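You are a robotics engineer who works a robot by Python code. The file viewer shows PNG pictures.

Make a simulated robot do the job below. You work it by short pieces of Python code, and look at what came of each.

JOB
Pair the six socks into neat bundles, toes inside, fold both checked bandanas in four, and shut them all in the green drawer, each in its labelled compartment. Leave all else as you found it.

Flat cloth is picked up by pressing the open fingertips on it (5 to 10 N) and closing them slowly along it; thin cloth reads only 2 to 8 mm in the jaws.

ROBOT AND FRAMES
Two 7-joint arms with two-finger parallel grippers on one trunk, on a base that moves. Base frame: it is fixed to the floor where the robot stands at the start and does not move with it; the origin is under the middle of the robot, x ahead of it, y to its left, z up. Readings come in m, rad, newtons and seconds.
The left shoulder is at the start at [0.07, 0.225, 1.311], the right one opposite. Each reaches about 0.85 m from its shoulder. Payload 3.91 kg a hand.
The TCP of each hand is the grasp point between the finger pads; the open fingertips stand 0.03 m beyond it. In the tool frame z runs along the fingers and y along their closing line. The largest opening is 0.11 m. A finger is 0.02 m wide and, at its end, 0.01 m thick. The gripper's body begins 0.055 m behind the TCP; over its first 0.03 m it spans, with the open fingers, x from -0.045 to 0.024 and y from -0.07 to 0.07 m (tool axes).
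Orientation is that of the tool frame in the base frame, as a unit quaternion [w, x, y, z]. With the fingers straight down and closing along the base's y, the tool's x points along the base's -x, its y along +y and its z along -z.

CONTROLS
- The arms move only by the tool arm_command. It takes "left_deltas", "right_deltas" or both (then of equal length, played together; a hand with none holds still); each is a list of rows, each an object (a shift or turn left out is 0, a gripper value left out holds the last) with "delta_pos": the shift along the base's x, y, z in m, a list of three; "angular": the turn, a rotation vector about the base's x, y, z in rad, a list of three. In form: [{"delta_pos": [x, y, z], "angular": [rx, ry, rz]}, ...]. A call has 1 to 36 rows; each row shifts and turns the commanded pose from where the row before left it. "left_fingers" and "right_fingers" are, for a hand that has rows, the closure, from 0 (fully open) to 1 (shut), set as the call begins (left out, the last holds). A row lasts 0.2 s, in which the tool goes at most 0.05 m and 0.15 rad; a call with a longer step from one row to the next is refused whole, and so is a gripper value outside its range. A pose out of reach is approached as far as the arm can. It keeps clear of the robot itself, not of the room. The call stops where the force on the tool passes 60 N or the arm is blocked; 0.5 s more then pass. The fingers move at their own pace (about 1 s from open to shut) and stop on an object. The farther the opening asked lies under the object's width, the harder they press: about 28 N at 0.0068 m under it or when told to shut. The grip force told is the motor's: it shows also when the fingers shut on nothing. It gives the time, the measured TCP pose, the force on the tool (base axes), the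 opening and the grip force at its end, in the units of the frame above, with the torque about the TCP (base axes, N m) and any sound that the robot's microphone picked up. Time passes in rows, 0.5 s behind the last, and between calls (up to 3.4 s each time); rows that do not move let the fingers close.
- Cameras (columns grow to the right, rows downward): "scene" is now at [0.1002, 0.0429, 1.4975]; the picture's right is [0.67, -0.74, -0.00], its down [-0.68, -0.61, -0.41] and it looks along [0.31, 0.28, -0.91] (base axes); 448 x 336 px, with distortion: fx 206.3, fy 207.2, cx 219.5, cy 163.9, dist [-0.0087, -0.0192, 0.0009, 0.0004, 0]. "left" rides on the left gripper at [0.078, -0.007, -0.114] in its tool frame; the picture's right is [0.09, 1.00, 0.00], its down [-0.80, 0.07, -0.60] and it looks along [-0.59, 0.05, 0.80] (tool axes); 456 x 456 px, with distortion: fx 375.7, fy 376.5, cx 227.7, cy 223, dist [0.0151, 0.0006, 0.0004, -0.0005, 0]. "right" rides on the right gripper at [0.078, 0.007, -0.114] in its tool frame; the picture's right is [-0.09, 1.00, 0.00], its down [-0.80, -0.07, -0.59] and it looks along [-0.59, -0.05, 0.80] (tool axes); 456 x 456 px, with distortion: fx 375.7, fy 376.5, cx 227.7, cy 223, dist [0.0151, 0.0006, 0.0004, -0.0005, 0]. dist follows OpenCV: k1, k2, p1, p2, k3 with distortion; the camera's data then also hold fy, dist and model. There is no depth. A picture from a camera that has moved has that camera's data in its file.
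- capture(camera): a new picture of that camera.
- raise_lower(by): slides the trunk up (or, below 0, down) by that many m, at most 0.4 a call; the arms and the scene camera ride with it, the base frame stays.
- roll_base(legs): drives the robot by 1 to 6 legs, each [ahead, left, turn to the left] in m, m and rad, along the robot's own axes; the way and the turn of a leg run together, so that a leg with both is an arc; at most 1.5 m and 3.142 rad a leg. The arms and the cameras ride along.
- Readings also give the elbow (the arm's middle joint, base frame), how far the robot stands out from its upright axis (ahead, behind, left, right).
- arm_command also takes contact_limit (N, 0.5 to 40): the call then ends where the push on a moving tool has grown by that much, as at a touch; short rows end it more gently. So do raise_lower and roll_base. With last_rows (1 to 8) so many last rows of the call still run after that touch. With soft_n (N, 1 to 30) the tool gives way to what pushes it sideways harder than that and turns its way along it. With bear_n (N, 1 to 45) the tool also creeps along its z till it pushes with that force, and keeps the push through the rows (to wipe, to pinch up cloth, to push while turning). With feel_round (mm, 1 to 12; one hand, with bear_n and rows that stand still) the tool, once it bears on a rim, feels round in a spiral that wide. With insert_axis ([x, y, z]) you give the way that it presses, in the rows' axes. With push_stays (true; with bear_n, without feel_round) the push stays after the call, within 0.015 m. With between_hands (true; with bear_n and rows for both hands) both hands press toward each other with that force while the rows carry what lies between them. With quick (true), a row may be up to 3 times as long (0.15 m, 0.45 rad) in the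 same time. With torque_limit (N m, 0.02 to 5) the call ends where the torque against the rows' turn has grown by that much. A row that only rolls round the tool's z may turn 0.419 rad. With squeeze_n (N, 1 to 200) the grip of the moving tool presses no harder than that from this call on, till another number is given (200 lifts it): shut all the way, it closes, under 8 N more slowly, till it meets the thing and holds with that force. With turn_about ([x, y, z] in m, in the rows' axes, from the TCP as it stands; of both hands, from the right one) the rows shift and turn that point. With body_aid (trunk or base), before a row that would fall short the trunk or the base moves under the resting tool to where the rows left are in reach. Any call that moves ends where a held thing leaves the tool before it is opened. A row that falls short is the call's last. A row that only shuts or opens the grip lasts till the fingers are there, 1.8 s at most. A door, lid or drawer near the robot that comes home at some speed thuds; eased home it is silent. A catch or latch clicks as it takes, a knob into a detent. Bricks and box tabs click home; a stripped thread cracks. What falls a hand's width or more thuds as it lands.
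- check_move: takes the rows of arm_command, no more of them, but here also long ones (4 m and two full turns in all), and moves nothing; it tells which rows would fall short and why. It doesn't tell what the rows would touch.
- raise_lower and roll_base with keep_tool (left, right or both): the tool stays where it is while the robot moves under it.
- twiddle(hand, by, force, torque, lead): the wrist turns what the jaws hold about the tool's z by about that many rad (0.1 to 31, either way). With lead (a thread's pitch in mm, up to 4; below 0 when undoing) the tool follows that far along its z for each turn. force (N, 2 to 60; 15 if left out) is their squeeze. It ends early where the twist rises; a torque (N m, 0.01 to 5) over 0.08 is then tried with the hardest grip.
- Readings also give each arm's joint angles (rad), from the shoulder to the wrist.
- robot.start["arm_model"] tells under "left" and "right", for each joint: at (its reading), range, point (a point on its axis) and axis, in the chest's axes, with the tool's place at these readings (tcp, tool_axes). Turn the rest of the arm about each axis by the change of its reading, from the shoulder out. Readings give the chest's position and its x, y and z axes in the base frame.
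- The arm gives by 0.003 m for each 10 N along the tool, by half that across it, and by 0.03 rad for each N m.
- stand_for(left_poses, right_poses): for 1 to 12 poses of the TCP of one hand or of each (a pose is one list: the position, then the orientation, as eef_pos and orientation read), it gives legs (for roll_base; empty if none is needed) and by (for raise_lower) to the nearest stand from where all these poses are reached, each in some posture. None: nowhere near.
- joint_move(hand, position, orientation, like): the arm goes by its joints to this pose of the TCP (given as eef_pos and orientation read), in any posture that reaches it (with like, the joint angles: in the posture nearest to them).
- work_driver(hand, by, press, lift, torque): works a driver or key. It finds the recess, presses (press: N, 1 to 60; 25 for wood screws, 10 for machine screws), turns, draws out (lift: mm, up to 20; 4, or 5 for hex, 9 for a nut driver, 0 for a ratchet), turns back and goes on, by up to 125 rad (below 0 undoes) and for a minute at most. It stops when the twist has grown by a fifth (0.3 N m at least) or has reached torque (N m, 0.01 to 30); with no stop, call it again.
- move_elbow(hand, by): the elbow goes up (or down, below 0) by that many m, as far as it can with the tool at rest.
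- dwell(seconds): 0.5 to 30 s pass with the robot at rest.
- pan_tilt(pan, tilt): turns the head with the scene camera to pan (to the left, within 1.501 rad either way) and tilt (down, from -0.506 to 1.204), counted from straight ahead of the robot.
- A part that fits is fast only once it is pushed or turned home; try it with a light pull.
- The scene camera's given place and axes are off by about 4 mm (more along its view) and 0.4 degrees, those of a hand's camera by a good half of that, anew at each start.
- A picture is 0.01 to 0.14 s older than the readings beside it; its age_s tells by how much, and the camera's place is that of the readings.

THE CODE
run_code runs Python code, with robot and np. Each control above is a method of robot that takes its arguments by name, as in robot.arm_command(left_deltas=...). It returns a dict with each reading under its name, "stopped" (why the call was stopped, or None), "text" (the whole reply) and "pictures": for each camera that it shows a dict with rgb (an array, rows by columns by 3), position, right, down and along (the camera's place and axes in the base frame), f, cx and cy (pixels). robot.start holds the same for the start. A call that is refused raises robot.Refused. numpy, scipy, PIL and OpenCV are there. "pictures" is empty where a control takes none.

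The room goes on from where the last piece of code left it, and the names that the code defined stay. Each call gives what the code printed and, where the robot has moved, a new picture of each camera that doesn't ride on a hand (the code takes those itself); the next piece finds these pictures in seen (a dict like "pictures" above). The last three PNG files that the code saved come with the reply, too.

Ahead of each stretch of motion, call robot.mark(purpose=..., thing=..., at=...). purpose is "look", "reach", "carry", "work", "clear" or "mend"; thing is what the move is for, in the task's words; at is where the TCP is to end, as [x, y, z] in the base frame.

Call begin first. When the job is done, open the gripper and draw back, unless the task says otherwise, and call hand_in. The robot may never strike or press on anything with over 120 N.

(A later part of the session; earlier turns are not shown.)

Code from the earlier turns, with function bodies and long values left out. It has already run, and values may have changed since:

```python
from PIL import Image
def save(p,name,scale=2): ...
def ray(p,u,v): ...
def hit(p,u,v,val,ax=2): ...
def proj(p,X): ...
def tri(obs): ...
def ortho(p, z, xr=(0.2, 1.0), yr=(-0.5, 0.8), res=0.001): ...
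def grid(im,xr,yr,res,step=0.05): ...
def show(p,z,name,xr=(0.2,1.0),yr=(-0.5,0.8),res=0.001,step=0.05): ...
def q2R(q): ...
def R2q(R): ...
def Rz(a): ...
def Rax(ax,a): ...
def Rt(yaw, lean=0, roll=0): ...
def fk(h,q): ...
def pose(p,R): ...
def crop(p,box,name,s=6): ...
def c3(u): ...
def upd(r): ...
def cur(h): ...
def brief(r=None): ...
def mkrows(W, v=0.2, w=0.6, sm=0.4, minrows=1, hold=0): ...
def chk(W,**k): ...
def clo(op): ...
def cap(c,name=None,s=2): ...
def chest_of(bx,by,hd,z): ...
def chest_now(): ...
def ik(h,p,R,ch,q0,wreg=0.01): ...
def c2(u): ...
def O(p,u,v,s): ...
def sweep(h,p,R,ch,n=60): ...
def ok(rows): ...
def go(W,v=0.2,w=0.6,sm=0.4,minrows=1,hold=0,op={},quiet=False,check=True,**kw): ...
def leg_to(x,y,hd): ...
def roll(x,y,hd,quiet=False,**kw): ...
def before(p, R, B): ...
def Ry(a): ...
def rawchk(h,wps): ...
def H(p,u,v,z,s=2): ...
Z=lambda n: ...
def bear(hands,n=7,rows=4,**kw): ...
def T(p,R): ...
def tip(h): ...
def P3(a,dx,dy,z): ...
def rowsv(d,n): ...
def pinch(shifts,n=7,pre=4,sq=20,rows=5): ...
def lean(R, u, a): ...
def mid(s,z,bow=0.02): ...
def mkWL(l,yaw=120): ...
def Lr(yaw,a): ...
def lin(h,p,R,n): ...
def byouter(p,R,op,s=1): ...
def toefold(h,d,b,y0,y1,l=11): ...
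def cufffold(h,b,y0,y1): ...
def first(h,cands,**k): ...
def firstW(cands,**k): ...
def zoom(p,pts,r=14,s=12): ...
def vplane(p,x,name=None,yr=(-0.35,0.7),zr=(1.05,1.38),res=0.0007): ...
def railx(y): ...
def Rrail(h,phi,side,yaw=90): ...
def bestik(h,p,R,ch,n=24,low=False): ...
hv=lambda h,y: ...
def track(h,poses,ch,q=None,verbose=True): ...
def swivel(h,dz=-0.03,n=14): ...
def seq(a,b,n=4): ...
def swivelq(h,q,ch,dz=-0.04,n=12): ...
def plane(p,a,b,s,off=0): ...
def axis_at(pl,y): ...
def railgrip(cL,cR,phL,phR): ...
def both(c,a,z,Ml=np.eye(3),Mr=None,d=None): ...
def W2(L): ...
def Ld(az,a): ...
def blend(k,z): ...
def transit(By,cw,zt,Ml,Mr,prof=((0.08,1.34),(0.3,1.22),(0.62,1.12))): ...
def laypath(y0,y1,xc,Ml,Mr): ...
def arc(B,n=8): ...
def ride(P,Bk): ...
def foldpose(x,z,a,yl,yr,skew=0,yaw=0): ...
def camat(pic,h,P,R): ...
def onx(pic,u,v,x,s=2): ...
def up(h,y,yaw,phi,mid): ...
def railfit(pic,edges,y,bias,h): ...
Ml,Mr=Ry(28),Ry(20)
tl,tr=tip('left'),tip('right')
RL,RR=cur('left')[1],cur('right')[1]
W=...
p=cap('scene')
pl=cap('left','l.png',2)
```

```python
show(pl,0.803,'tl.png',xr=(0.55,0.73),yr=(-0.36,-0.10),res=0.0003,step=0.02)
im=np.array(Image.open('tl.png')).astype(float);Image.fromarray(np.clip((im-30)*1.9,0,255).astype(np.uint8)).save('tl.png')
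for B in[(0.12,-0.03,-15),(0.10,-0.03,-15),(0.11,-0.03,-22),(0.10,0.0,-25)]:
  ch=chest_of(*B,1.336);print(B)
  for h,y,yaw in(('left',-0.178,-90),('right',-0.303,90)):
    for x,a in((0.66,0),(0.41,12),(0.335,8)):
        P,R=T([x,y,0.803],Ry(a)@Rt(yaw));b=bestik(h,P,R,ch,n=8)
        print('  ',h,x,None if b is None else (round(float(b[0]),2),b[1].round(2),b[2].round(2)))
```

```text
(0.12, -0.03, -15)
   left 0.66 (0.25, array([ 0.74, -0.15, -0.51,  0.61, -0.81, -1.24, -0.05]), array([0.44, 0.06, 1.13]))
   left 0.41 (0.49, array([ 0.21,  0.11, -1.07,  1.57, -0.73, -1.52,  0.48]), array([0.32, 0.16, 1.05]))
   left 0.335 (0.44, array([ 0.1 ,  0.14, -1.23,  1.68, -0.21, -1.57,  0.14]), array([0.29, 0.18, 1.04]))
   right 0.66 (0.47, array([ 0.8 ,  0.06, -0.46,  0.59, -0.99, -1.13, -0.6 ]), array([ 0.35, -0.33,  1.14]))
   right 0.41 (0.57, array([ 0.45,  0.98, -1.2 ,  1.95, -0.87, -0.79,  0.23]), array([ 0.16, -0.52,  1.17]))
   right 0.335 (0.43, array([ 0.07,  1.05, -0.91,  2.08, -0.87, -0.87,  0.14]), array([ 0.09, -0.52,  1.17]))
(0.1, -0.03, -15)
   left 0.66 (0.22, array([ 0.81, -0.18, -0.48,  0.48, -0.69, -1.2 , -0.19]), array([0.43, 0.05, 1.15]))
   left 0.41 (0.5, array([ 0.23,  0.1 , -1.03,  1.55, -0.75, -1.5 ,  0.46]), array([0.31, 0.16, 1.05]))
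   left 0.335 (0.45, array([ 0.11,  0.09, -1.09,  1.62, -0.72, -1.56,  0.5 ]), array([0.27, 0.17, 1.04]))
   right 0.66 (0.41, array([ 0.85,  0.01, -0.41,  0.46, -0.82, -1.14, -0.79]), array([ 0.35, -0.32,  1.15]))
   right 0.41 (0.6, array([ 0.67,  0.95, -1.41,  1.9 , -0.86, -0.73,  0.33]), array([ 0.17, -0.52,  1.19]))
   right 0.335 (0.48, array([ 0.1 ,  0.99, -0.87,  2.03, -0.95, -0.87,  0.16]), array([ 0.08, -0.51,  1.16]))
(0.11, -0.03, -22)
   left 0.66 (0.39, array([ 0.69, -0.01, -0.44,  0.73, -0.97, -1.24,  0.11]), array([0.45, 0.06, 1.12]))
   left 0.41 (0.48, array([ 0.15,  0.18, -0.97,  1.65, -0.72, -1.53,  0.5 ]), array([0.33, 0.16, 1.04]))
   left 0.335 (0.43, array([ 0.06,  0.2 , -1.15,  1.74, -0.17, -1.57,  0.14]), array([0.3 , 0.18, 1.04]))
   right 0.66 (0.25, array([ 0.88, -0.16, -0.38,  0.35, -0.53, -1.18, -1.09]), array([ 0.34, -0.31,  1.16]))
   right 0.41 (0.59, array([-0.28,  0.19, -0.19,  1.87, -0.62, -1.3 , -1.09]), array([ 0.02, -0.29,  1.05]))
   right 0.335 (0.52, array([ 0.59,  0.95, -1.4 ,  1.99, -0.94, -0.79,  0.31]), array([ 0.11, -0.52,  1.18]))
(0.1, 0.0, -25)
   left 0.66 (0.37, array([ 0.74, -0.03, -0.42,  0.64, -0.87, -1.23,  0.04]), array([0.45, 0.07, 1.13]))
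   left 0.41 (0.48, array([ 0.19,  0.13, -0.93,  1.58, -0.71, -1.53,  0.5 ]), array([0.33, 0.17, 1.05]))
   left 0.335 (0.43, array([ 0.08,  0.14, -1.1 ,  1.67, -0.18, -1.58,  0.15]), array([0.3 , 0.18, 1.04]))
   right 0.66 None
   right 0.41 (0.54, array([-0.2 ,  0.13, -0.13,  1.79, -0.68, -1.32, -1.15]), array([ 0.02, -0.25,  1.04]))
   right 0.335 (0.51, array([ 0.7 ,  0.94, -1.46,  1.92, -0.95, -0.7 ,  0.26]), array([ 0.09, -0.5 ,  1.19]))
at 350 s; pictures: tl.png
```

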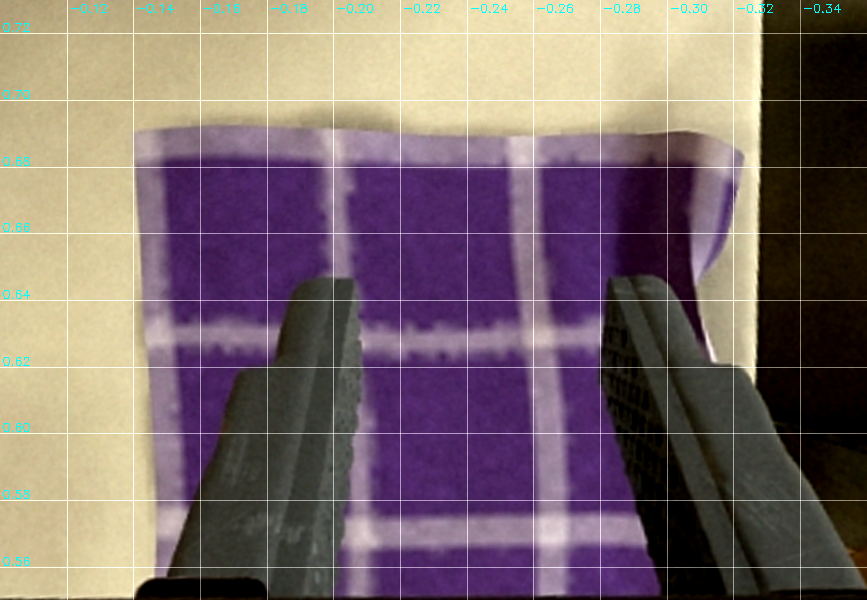

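```python
robot.mark(purpose='reach',thing='purple bandana, far edge',at=[0.655,-0.235,0.88])
r=roll(0.10,-0.02,-16)
W={'left':[T([0.655,-0.174,0.85],Rt(-90))],'right':[T([0.658,-0.296,0.85],Rt(90))]}
r=go(W,v=0.15,op={'left':0.04,'right':0.04})
p=cap('scene','sc.png',2);pl=cap('left','l.png',2);pr=cap('right','r.png',2)
```

```text
left [ 0.7024 -0.123   0.9487] z [ 0.44  0.18 -0.88] y [ 0.38 -0.92 -0.  ] F [ 1.4  0.1 -1. ] open 0.0403 gf 0.0 q [ 0.65  0.1  -0.73  1.25 -0.44 -1.56 -1.41] elb [0.417, 0.139, 1.106]
right [ 0.5047 -0.255   0.9509] z [ 0.28  0.12 -0.95] y [-0.38  0.93  0.  ] F [-2.  -1.7  1.8] open 0.0403 gf 0.0 q [ 1.55  0.73 -2.01  1.93 -0.86 -0.31  2.  ] elb [0.279, -0.501, 1.323]
base [0.0969, -0.021, -0.279] chest [0.1037, -0.0246, 1.3364] out [0.64, 0.26, 0.32, 0.49] t 352.5
  > left joints allow a turn about the tool's z of: [2.967, 0.0]
  > right joints allow a turn about the tool's z of: [2.618, -2.967]
left [ 0.6554 -0.1735  0.8805] z [-0.  0. -1.] y [ 1. -0. -0.] F [1.4 1.  0.3] open 0.0403 gf 0.0 q [ 0.58 -0.22 -0.33  0.93 -0.18 -1.54 -0.73] elb [0.377, 0.06, 1.103]
right [ 0.6573 -0.2963  0.8802] z [ 0.  0. -1.] y [-1.  0.  0.] F [-0.3 -0.6  0.9] open 0.0403 gf 0.0 q [ 1.41  0.   -2.25  0.65 -0.99  0.41  0.55] elb [0.391, -0.325, 1.277]
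base [0.0969, -0.0211, -0.279] chest [0.1045, -0.0244, 1.3364] out [0.67, 0.26, 0.29, 0.29] t 356.8
at 357 s; pictures: scene, sc.png, l.png, r.png
```

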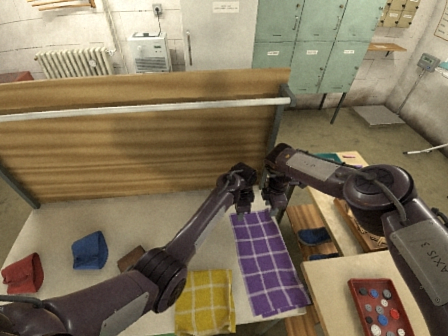

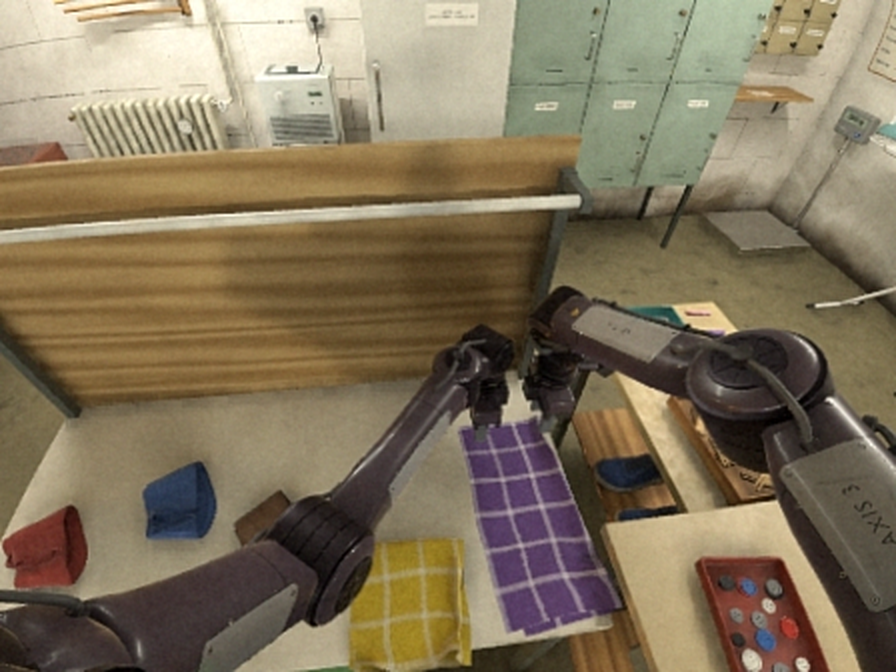

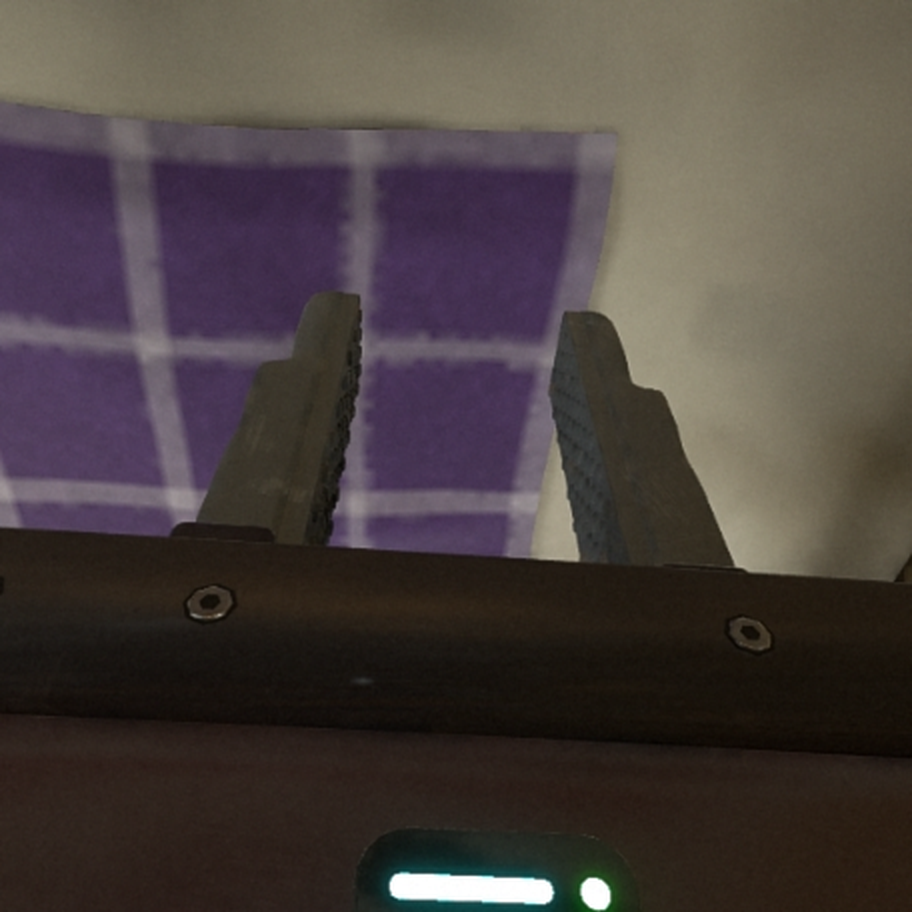

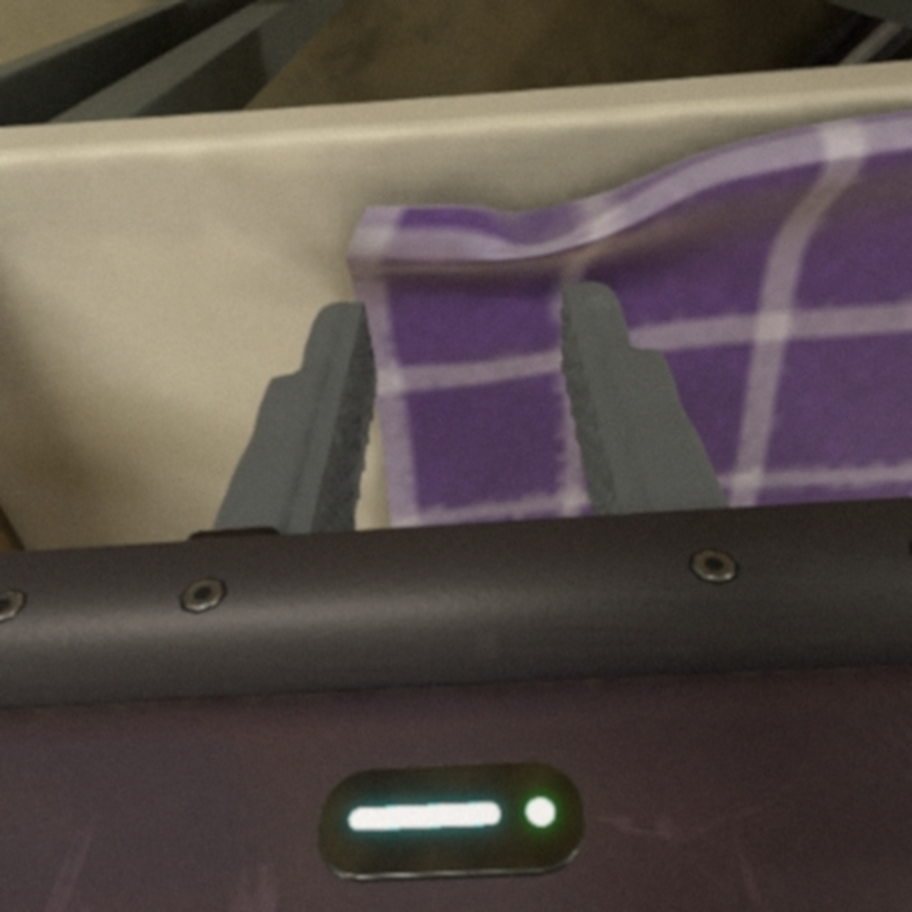

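```python
print([H(pl,*uv,0.803).round(4) for uv in((616,133),(600,250),(590,310))])
for z in(0.803,0.815,0.825): print(z,[H(pr,*uv,z).round(4) for uv in((368,207),(349,258),(378,380),(515,250),(600,215))])
show(p,0.803,'top.png',xr=(0.28,0.75),yr=(-0.4,-0.05),res=0.0005,step=0.02)
```

```text
[array([ 0.691 , -0.1394,  0.803 ]), array([ 0.693 , -0.1686,  0.803 ]), array([ 0.6937, -0.186 ,  0.803 ])]
0.803 [array([ 0.6786, -0.3105,  0.803 ]), array([ 0.6858, -0.2974,  0.803 ]), array([ 0.6838, -0.2591,  0.803 ]), array([ 0.6416, -0.2957,  0.803 ]), array([ 0.6194, -0.3032,  0.803 ])]
0.815 [array([ 0.6768, -0.3145,  0.815 ]), array([ 0.6836, -0.3022,  0.815 ]), array([ 0.6817, -0.2663,  0.815 ]), array([ 0.6421, -0.3006,  0.815 ]), array([ 0.6213, -0.3076,  0.815 ])]
0.825 [array([ 0.6753, -0.3178,  0.825 ]), array([ 0.6817, -0.3062,  0.825 ]), array([ 0.68  , -0.2723,  0.825 ]), array([ 0.6426, -0.3047,  0.825 ]), array([ 0.6229, -0.3113,  0.825 ])]
at 357 s; pictures: top.png
```

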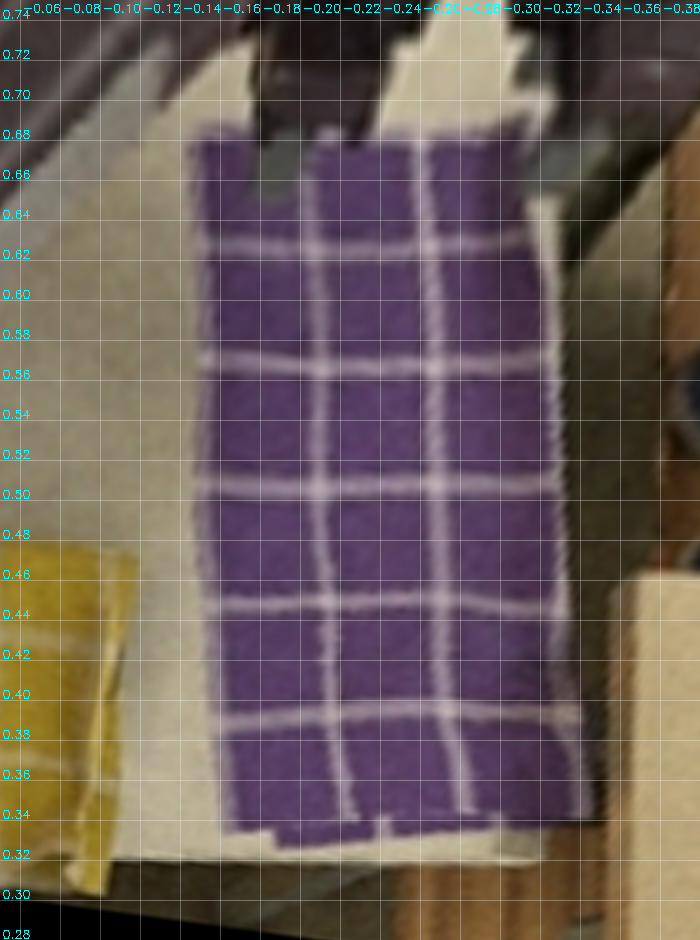

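```python
RL,RR=Rt(-90),Rt(90)
robot.mark(purpose='reach',thing='purple bandana, far edge',at=[0.655,-0.233,0.835])
W={'left':[T([0.654,-0.158,0.83],RL),T([0.654,-0.160,0.816],RL),T([0.6535,-0.172,0.810],RL),T([0.6535,-0.173,0.807],RL)],
   'right':[T([0.656,-0.280,0.83],RR),T([0.656,-0.282,0.816],RR),T([0.656,-0.294,0.810],RR),T([0.656,-0.295,0.807],RR)]}
r=go(W,v=[0.07,0.05,0.04,0.02])
robot.mark(purpose='work',thing='purple bandana, pinch the far edge',at=[0.637,-0.233,0.833])
r=pinch({'left':[-0.018,0.0],'right':[-0.018,0.0]},rows=6)
pl=cap('left','l.png',2);pr=cap('right','r.png',2)
```

```text
> left joints allow a turn about the tool's z of: [2.967, 0.0]
  > right joints allow a turn about the tool's z of: [2.618, -2.793]
left [ 0.6536 -0.1729  0.8373] z [ 0. -0. -1.] y [1. 0. 0.] F [-0.2  1.5 -2.2] open 0.0403 gf 0.0 q [ 0.6  -0.21 -0.34  0.78 -0.16 -1.4  -0.73] elb [0.382, 0.058, 1.106]
right [ 0.6558 -0.2939  0.8369] z [ 0.  0. -1.] y [-1.  0.  0.] F [ 0.6  0.  -0.4] open 0.0403 gf 0.1 q [ 1.27 -0.11 -2.35  0.4  -0.92  0.5   0.53] elb [0.385, -0.29, 1.236]
base [0.0969, -0.0211, -0.279] chest [0.1046, -0.0241, 1.3365] out [0.67, 0.26, 0.29, 0.29] t 359.5
pressed [('left', array([ 0.6539, -0.1733,  0.8322]), [-2.6, 2.9, 8.8]), ('right', array([ 0.6559, -0.2944,  0.8318]), [-2.8, -0.2, 8.0])]
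  > left joints allow a turn about the tool's z of: [2.967, 0.0]
  > right joints allow a turn about the tool's z of: [2.618, -2.793]
left [ 0.6355 -0.1743  0.8322] z [ 0.01 -0.01 -1.  ] y [1.   0.   0.01] F [0.9 1.7 7.3] open 0.0021 gf 17.2 q [ 0.54 -0.21 -0.37  0.85 -0.16 -1.41 -0.71] elb [0.369, 0.063, 1.096]
right [ 0.6372 -0.2937  0.8325] z [ 0.   -0.01 -1.  ] y [-1.  0. -0.] F [ 0.5 -0.1  7.1] open 0.0047 gf 17.2 q [ 1.31 -0.   -2.24  0.6  -0.94  0.34  0.54] elb [0.383, -0.32, 1.246]
base [0.0969, -0.0211, -0.279] chest [0.1022, -0.0234, 1.3365] out [0.65, 0.26, 0.29, 0.29] t 363.2
at 363 s; pictures: scene, l.png, r.png
```

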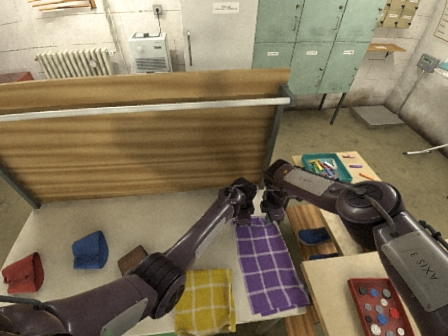

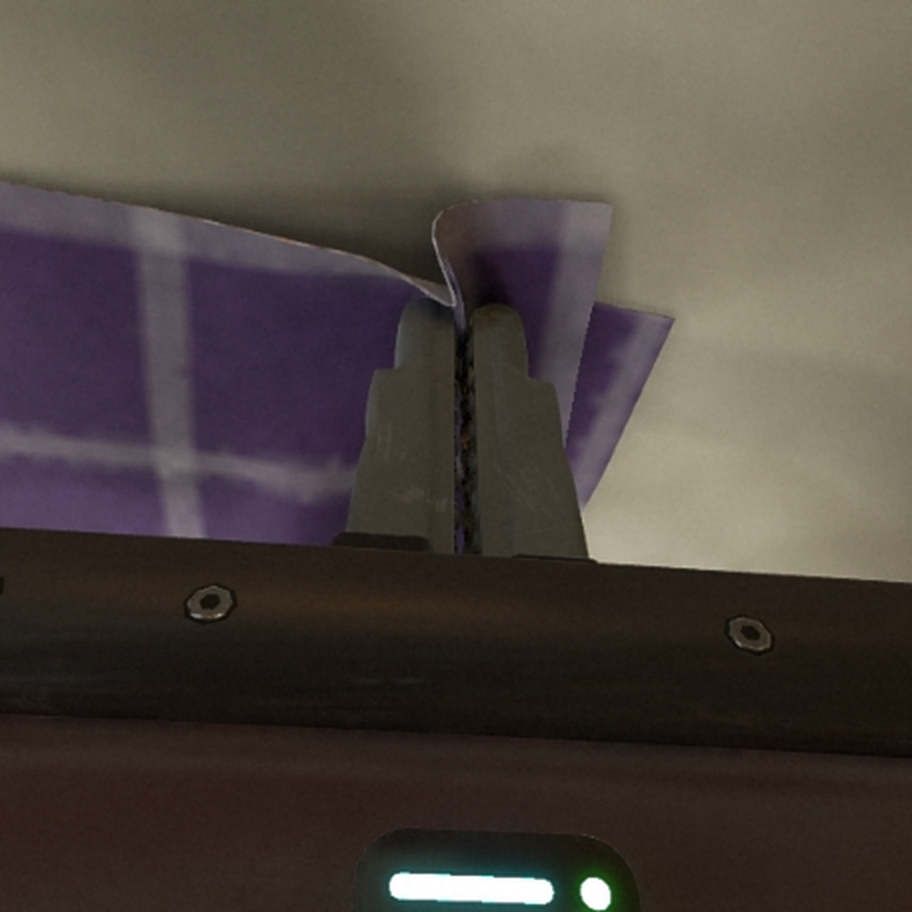

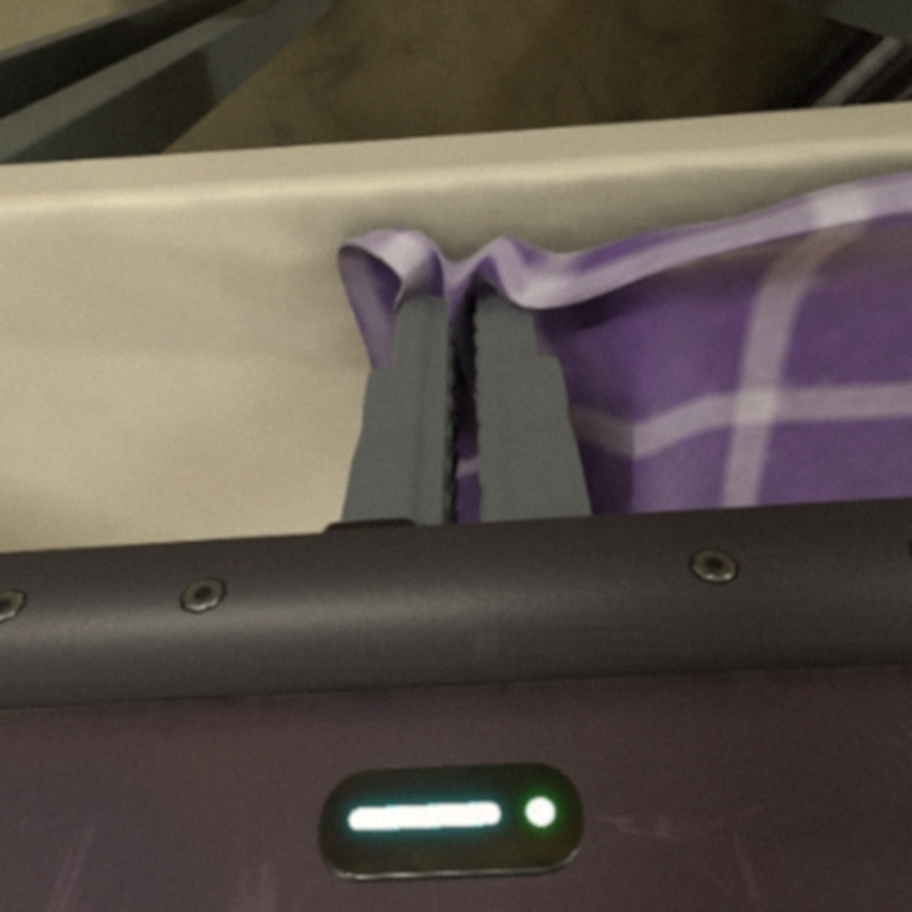

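```python
print([H(pl,*uv,0.802).round(4) for uv in((672,318),(595,302),(585,505),(611,205))])
show(pl,0.802,'tl.png',xr=(0.53,0.71),yr=(-0.34,-0.10),res=0.0003,step=0.02)
p=cap('scene');show(p,0.803,'top.png',xr=(0.28,0.75),yr=(-0.4,-0.05),res=0.0005,step=0.02)
im=np.array(Image.open('top.png')).astype(float);Image.fromarray(np.clip((im-30)*1.5,0,255).astype(np.uint8)).save('top.png')
```

```text
[array([ 0.6805, -0.1651,  0.802 ]), array([ 0.6635, -0.1628,  0.802 ]), array([ 0.6722, -0.2184,  0.802 ]), array([ 0.6625, -0.1425,  0.802 ])]
at 363 s; pictures: tl.png, top.png
```

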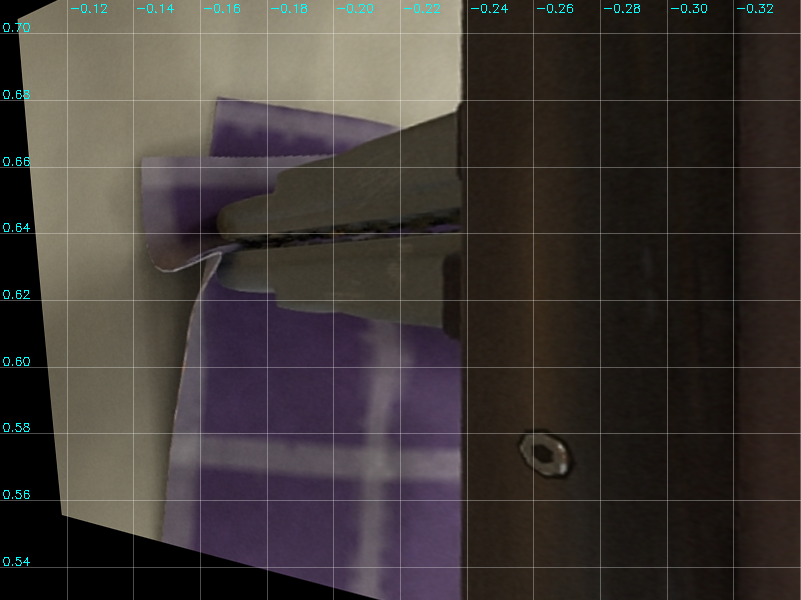

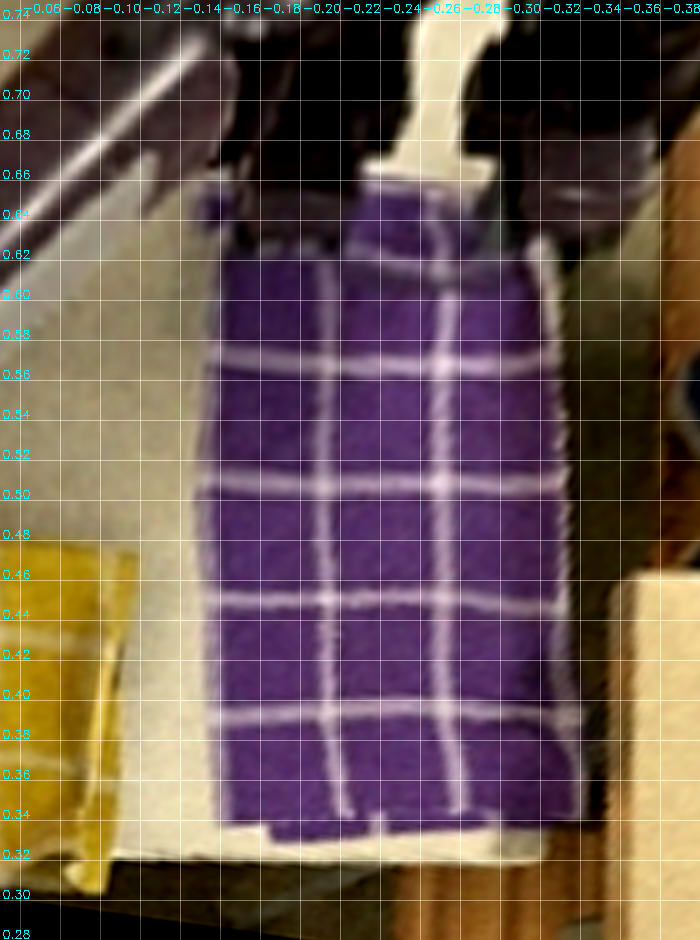

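```python
robot.mark(purpose='mend',thing='purple bandana, missed lower layer',at=[0.65,-0.172,0.84])
RL=Ry(-1.5)@Rt(-90)
r=go({'left':[T([0.637,-0.174,0.8075],RL),T([0.643,-0.173,0.810],RL),T([0.650,-0.172,0.810],RL)]},v=[0.012,0.02,0.02],op={'left':0.044})
pl=cap('left','l.png',2)
show(pl,0.802,'tl.png',xr=(0.58,0.71),yr=(-0.26,-0.12),res=0.00015,step=0.01)
```

```text
> left joints allow a turn about the tool's z of: [2.967, 0.0]
left [ 0.6505 -0.1702  0.8357] z [-0.03 -0.   -1.  ] y [ 1.    0.   -0.03] F [-0.2  0.3 -1.9] open 0.0437 gf 0.0 q [ 0.61 -0.22 -0.32  0.76 -0.18 -1.42 -0.73] elb [0.383, 0.057, 1.108]
right [ 0.6374 -0.2937  0.8324] z [ 0.   -0.01 -1.  ] y [-1.  0. -0.] F [-0.4 -0.4  7.4] open 0.0047 gf 16.8 q [ 1.31  0.   -2.24  0.61 -0.94  0.34  0.54] elb [0.383, -0.321, 1.247]
base [0.0969, -0.0211, -0.279] chest [0.1035, -0.0236, 1.3365] out [0.65, 0.26, 0.29, 0.29] t 365.0
at 365 s; pictures: scene, l.png, tl.png
```

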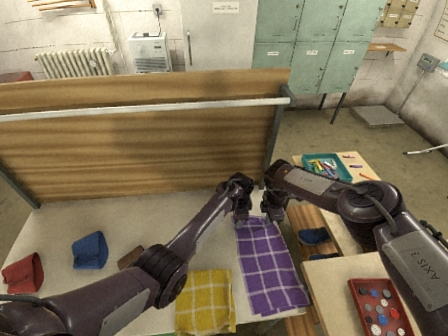

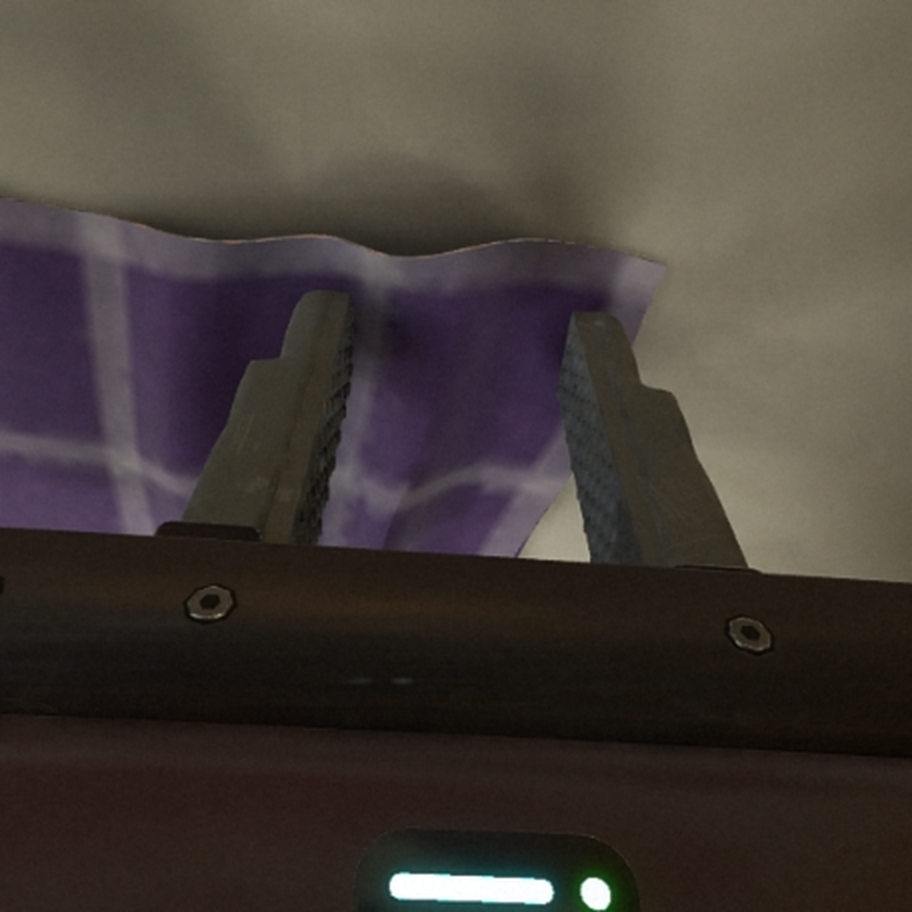

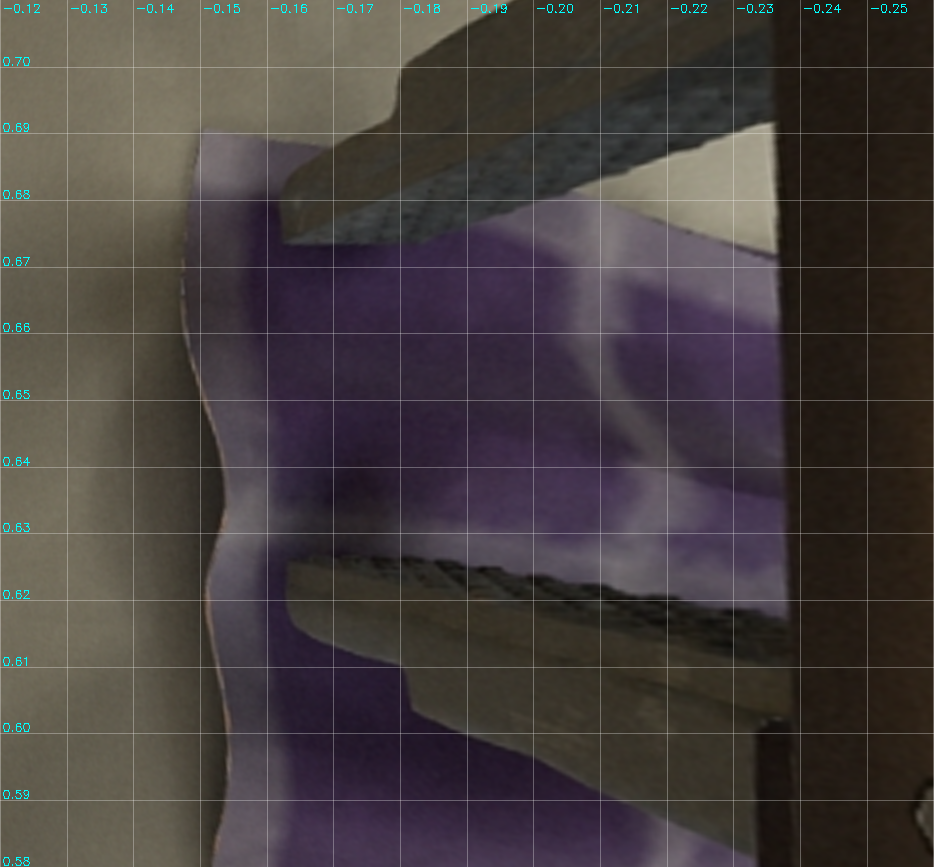

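```python
r=go({'left':[T([0.6525,-0.169,0.805],RL)]},v=0.02,quiet=True)
r=pinch({'left':[-0.020,0.0]},n=8,rows=6)
pl=cap('left','l.png',2)
show(pl,0.802,'tl.png',xr=(0.58,0.71),yr=(-0.26,-0.12),res=0.00015,step=0.01)
```

```text
pressed [('left', array([ 0.6547, -0.1703,  0.8325]), [-2.6, 2.5, 10.2])]
  > left joints allow a turn about the tool's z of: [3.316, 0.0]
left [ 0.6354 -0.1707  0.8323] z [-0.02  0.   -1.  ] y [ 1.   -0.   -0.02] F [2.1 1.7 8.9] open 0.0021 gf 27.8 q [ 0.55 -0.21 -0.35  0.83 -0.18 -1.43 -0.71] elb [0.371, 0.062, 1.098]
right [ 0.6371 -0.2937  0.8325] z [ 0.   -0.01 -1.  ] y [-1.  0. -0.] F [0.2 0.  6.7] open 0.0047 gf 17.0 q [ 1.31 -0.   -2.24  0.6  -0.94  0.34  0.54] elb [0.383, -0.321, 1.246]
base [0.0969, -0.0211, -0.279] chest [0.1021, -0.023, 1.3365] out [0.65, 0.26, 0.29, 0.29] t 369.4
at 369 s; pictures: scene, l.png, tl.png
```

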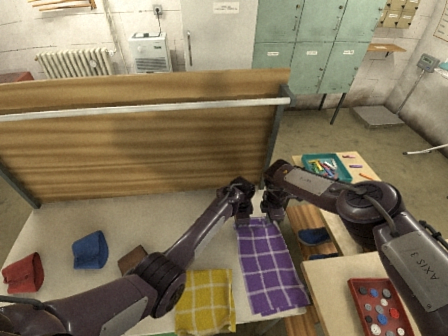

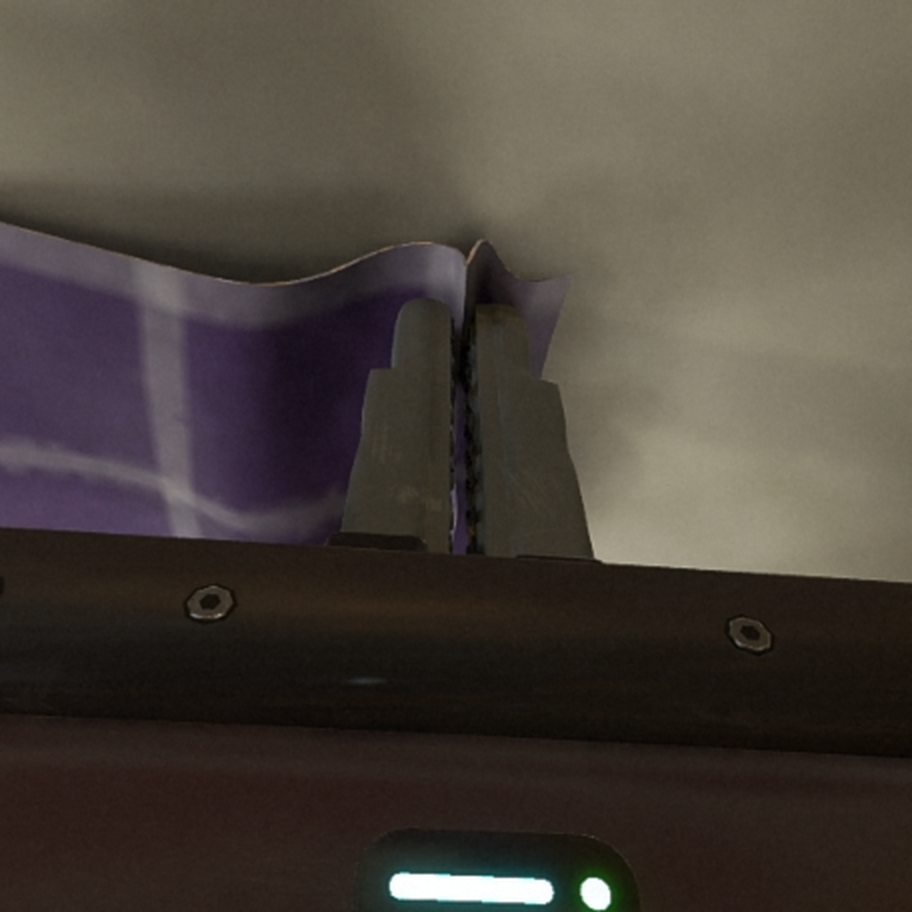

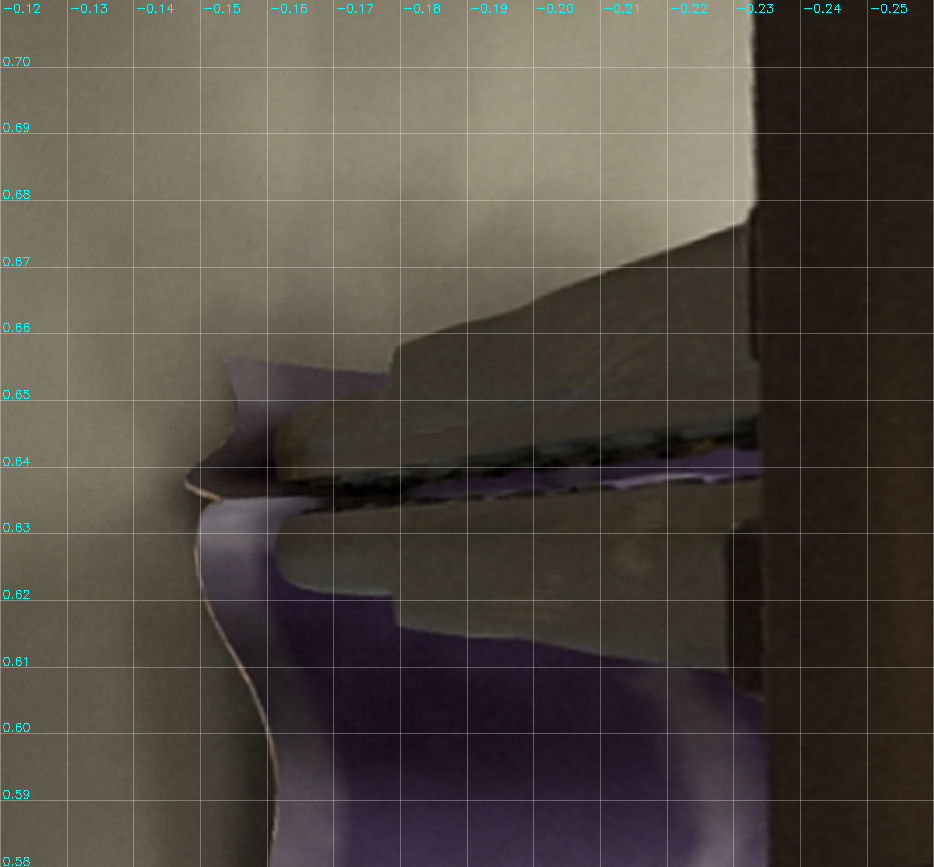

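```python
YL,YR=-0.171,-0.294
L1=[foldpose(0.633,0.822,0,YL,YR,-0.001),foldpose(0.608,0.864,3,YL,YR,-0.001),foldpose(0.565,0.895,6,YL-.001,YR-.001,0)]
L2=[foldpose(0.505,0.906,9,YL-.002,YR-.002,0),foldpose(0.455,0.886,12,YL-.003,YR-.003,0.001),foldpose(0.42,0.85,14,YL-.004,YR-.004,0.002),foldpose(0.402,0.822,15,YL-.004,YR-.004,0.002)]
L3=[foldpose(0.39,0.812,10,YL-.004,YR-.004,0.002),foldpose(0.325,0.812,5,YL-.004,YR-.004,0.002)]
chk(W2(L1+L2+L3),v=0.1)
robot.mark(purpose='work',thing='purple bandana, second fold',at=[0.39,-0.235,0.85])
r=go(W2(L1),v=[0.05,0.09,0.1])
p=cap('scene','sc.png',2);pl=cap('left','l.png',2);pr=cap('right','r.png',2)
```

```text
23 rows: every row is in reach
  > left joints allow a turn about the tool's z of: [3.142, -1.571]
  > right joints allow a turn about the tool's z of: [2.443, -2.967]
left [ 0.5608 -0.1703  0.9197] z [ 0.09  0.01 -1.  ] y [1.   0.   0.09] F [ 0.9 -0.6 -2.4] open 0.0021 gf 16.5 q [ 1.12  0.11 -1.41  1.2  -1.47 -0.55  1.31] elb [0.492, 0.113, 1.207]
right [ 0.5627 -0.2956  0.9201] z [ 0.1  0.  -1. ] y [-1.   0.  -0.1] F [ 0.1 -0.1  0.4] open 0.0021 gf 16.0 q [ 1.56  0.47 -2.07  1.49 -0.99 -0.04  0.75] elb [0.335, -0.449, 1.324]
base [0.0969, -0.0211, -0.279] chest [0.1044, -0.0245, 1.3363] out [0.58, 0.26, 0.31, 0.43] t 374.1
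at 374 s; pictures: scene, sc.png, l.png, r.png
```

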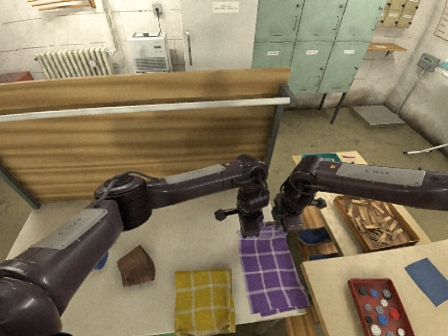

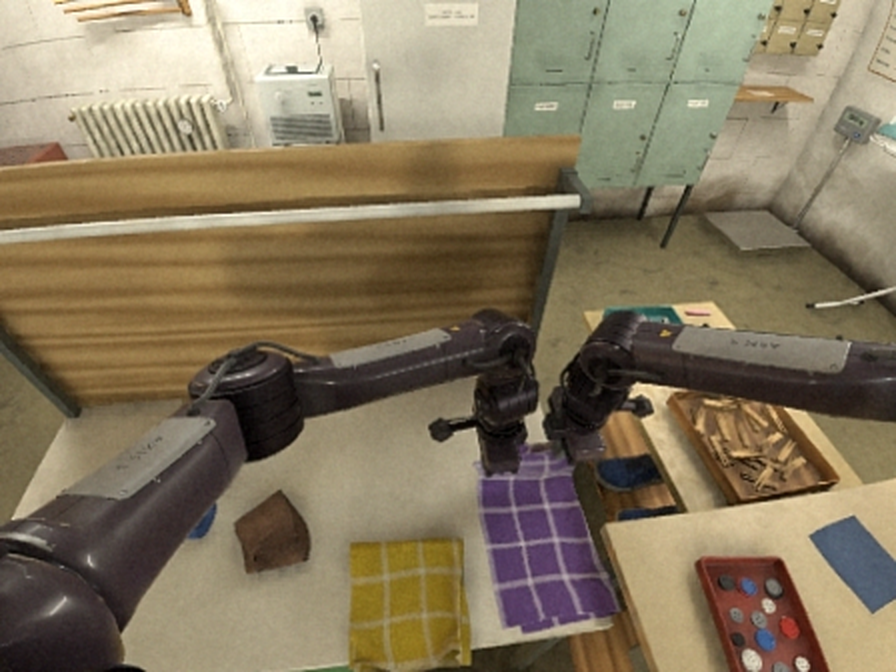

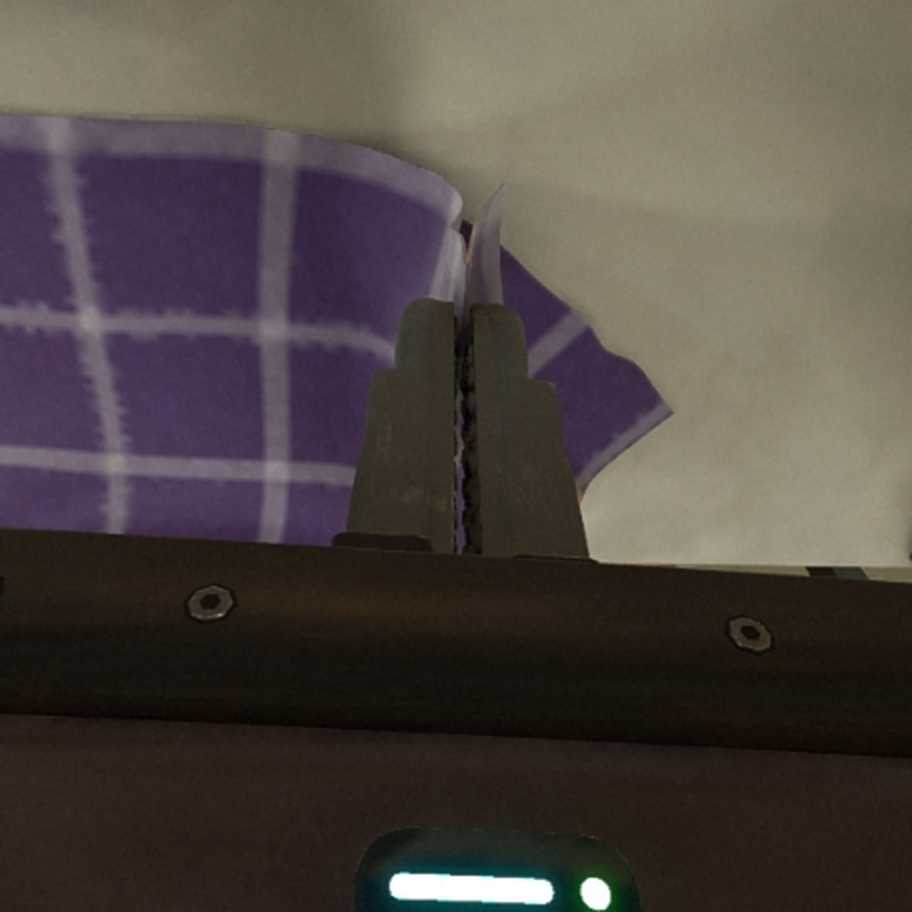

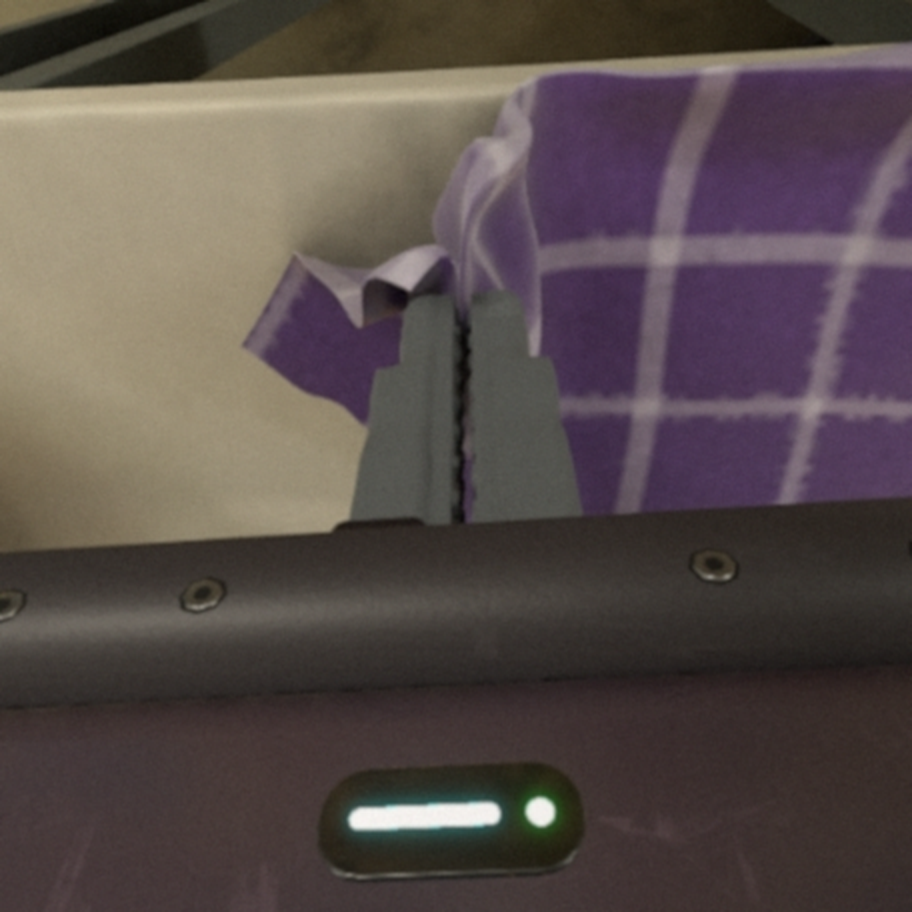

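```python
robot.mark(purpose='mend',thing='purple bandana, missed lower layer',at=[0.635,-0.233,0.84])
def RRs(a,s): return Rax([1,0,0],s)@Ry(a)@Rt(90)
print((RRs(0,12))[:,2])
W={'left':[T([0.605,-0.169,0.872],Ry(3)@Rt(-90)),T([0.625,-0.167,0.845],Rt(-90)),T([0.63,-0.166,0.832],Rt(-90))],
   'right':[T([0.612,-0.293,0.862],RRs(3,4)),T([0.638,-0.292,0.826],RRs(0,9)),T([0.644,-0.292,0.809],RRs(0,12))]}
r=go(W,v=[0.07,0.06,0.04])
p=cap('scene','sc.png',2);pl=cap('left','l.png',2);pr=cap('right','r.png',2)
```

```text
[ 0.      0.2079 -0.9781]
  > left joints allow a turn about the tool's z of: [4.538, -3.491]
  > right joints allow a turn about the tool's z of: [2.793, -3.84]
left [ 0.6291 -0.167   0.8617] z [ 0.01 -0.01 -1.  ] y [1.   0.   0.01] F [ 3.4 -2.9 -2. ] open 0.0021 gf 16.9 q [ 1.17 -0.04 -1.59  0.68 -1.23 -0.25  0.95] elb [0.483, 0.07, 1.219]
right [ 0.6462 -0.298   0.84  ] z [ 0.    0.21 -0.98] y [-1.   -0.01 -0.  ] F [-1.8  1.9  9.1] open 0.0023 gf 16.4 q [ 1.28  0.05 -2.18  0.51 -0.88  0.55  0.42] elb [0.378, -0.335, 1.24]
base [0.0969, -0.0211, -0.279] chest [0.1038, -0.0241, 1.3368] out [0.67, 0.26, 0.28, 0.3] t 377.4
at 378 s; pictures: scene, sc.png, l.png, r.png
```

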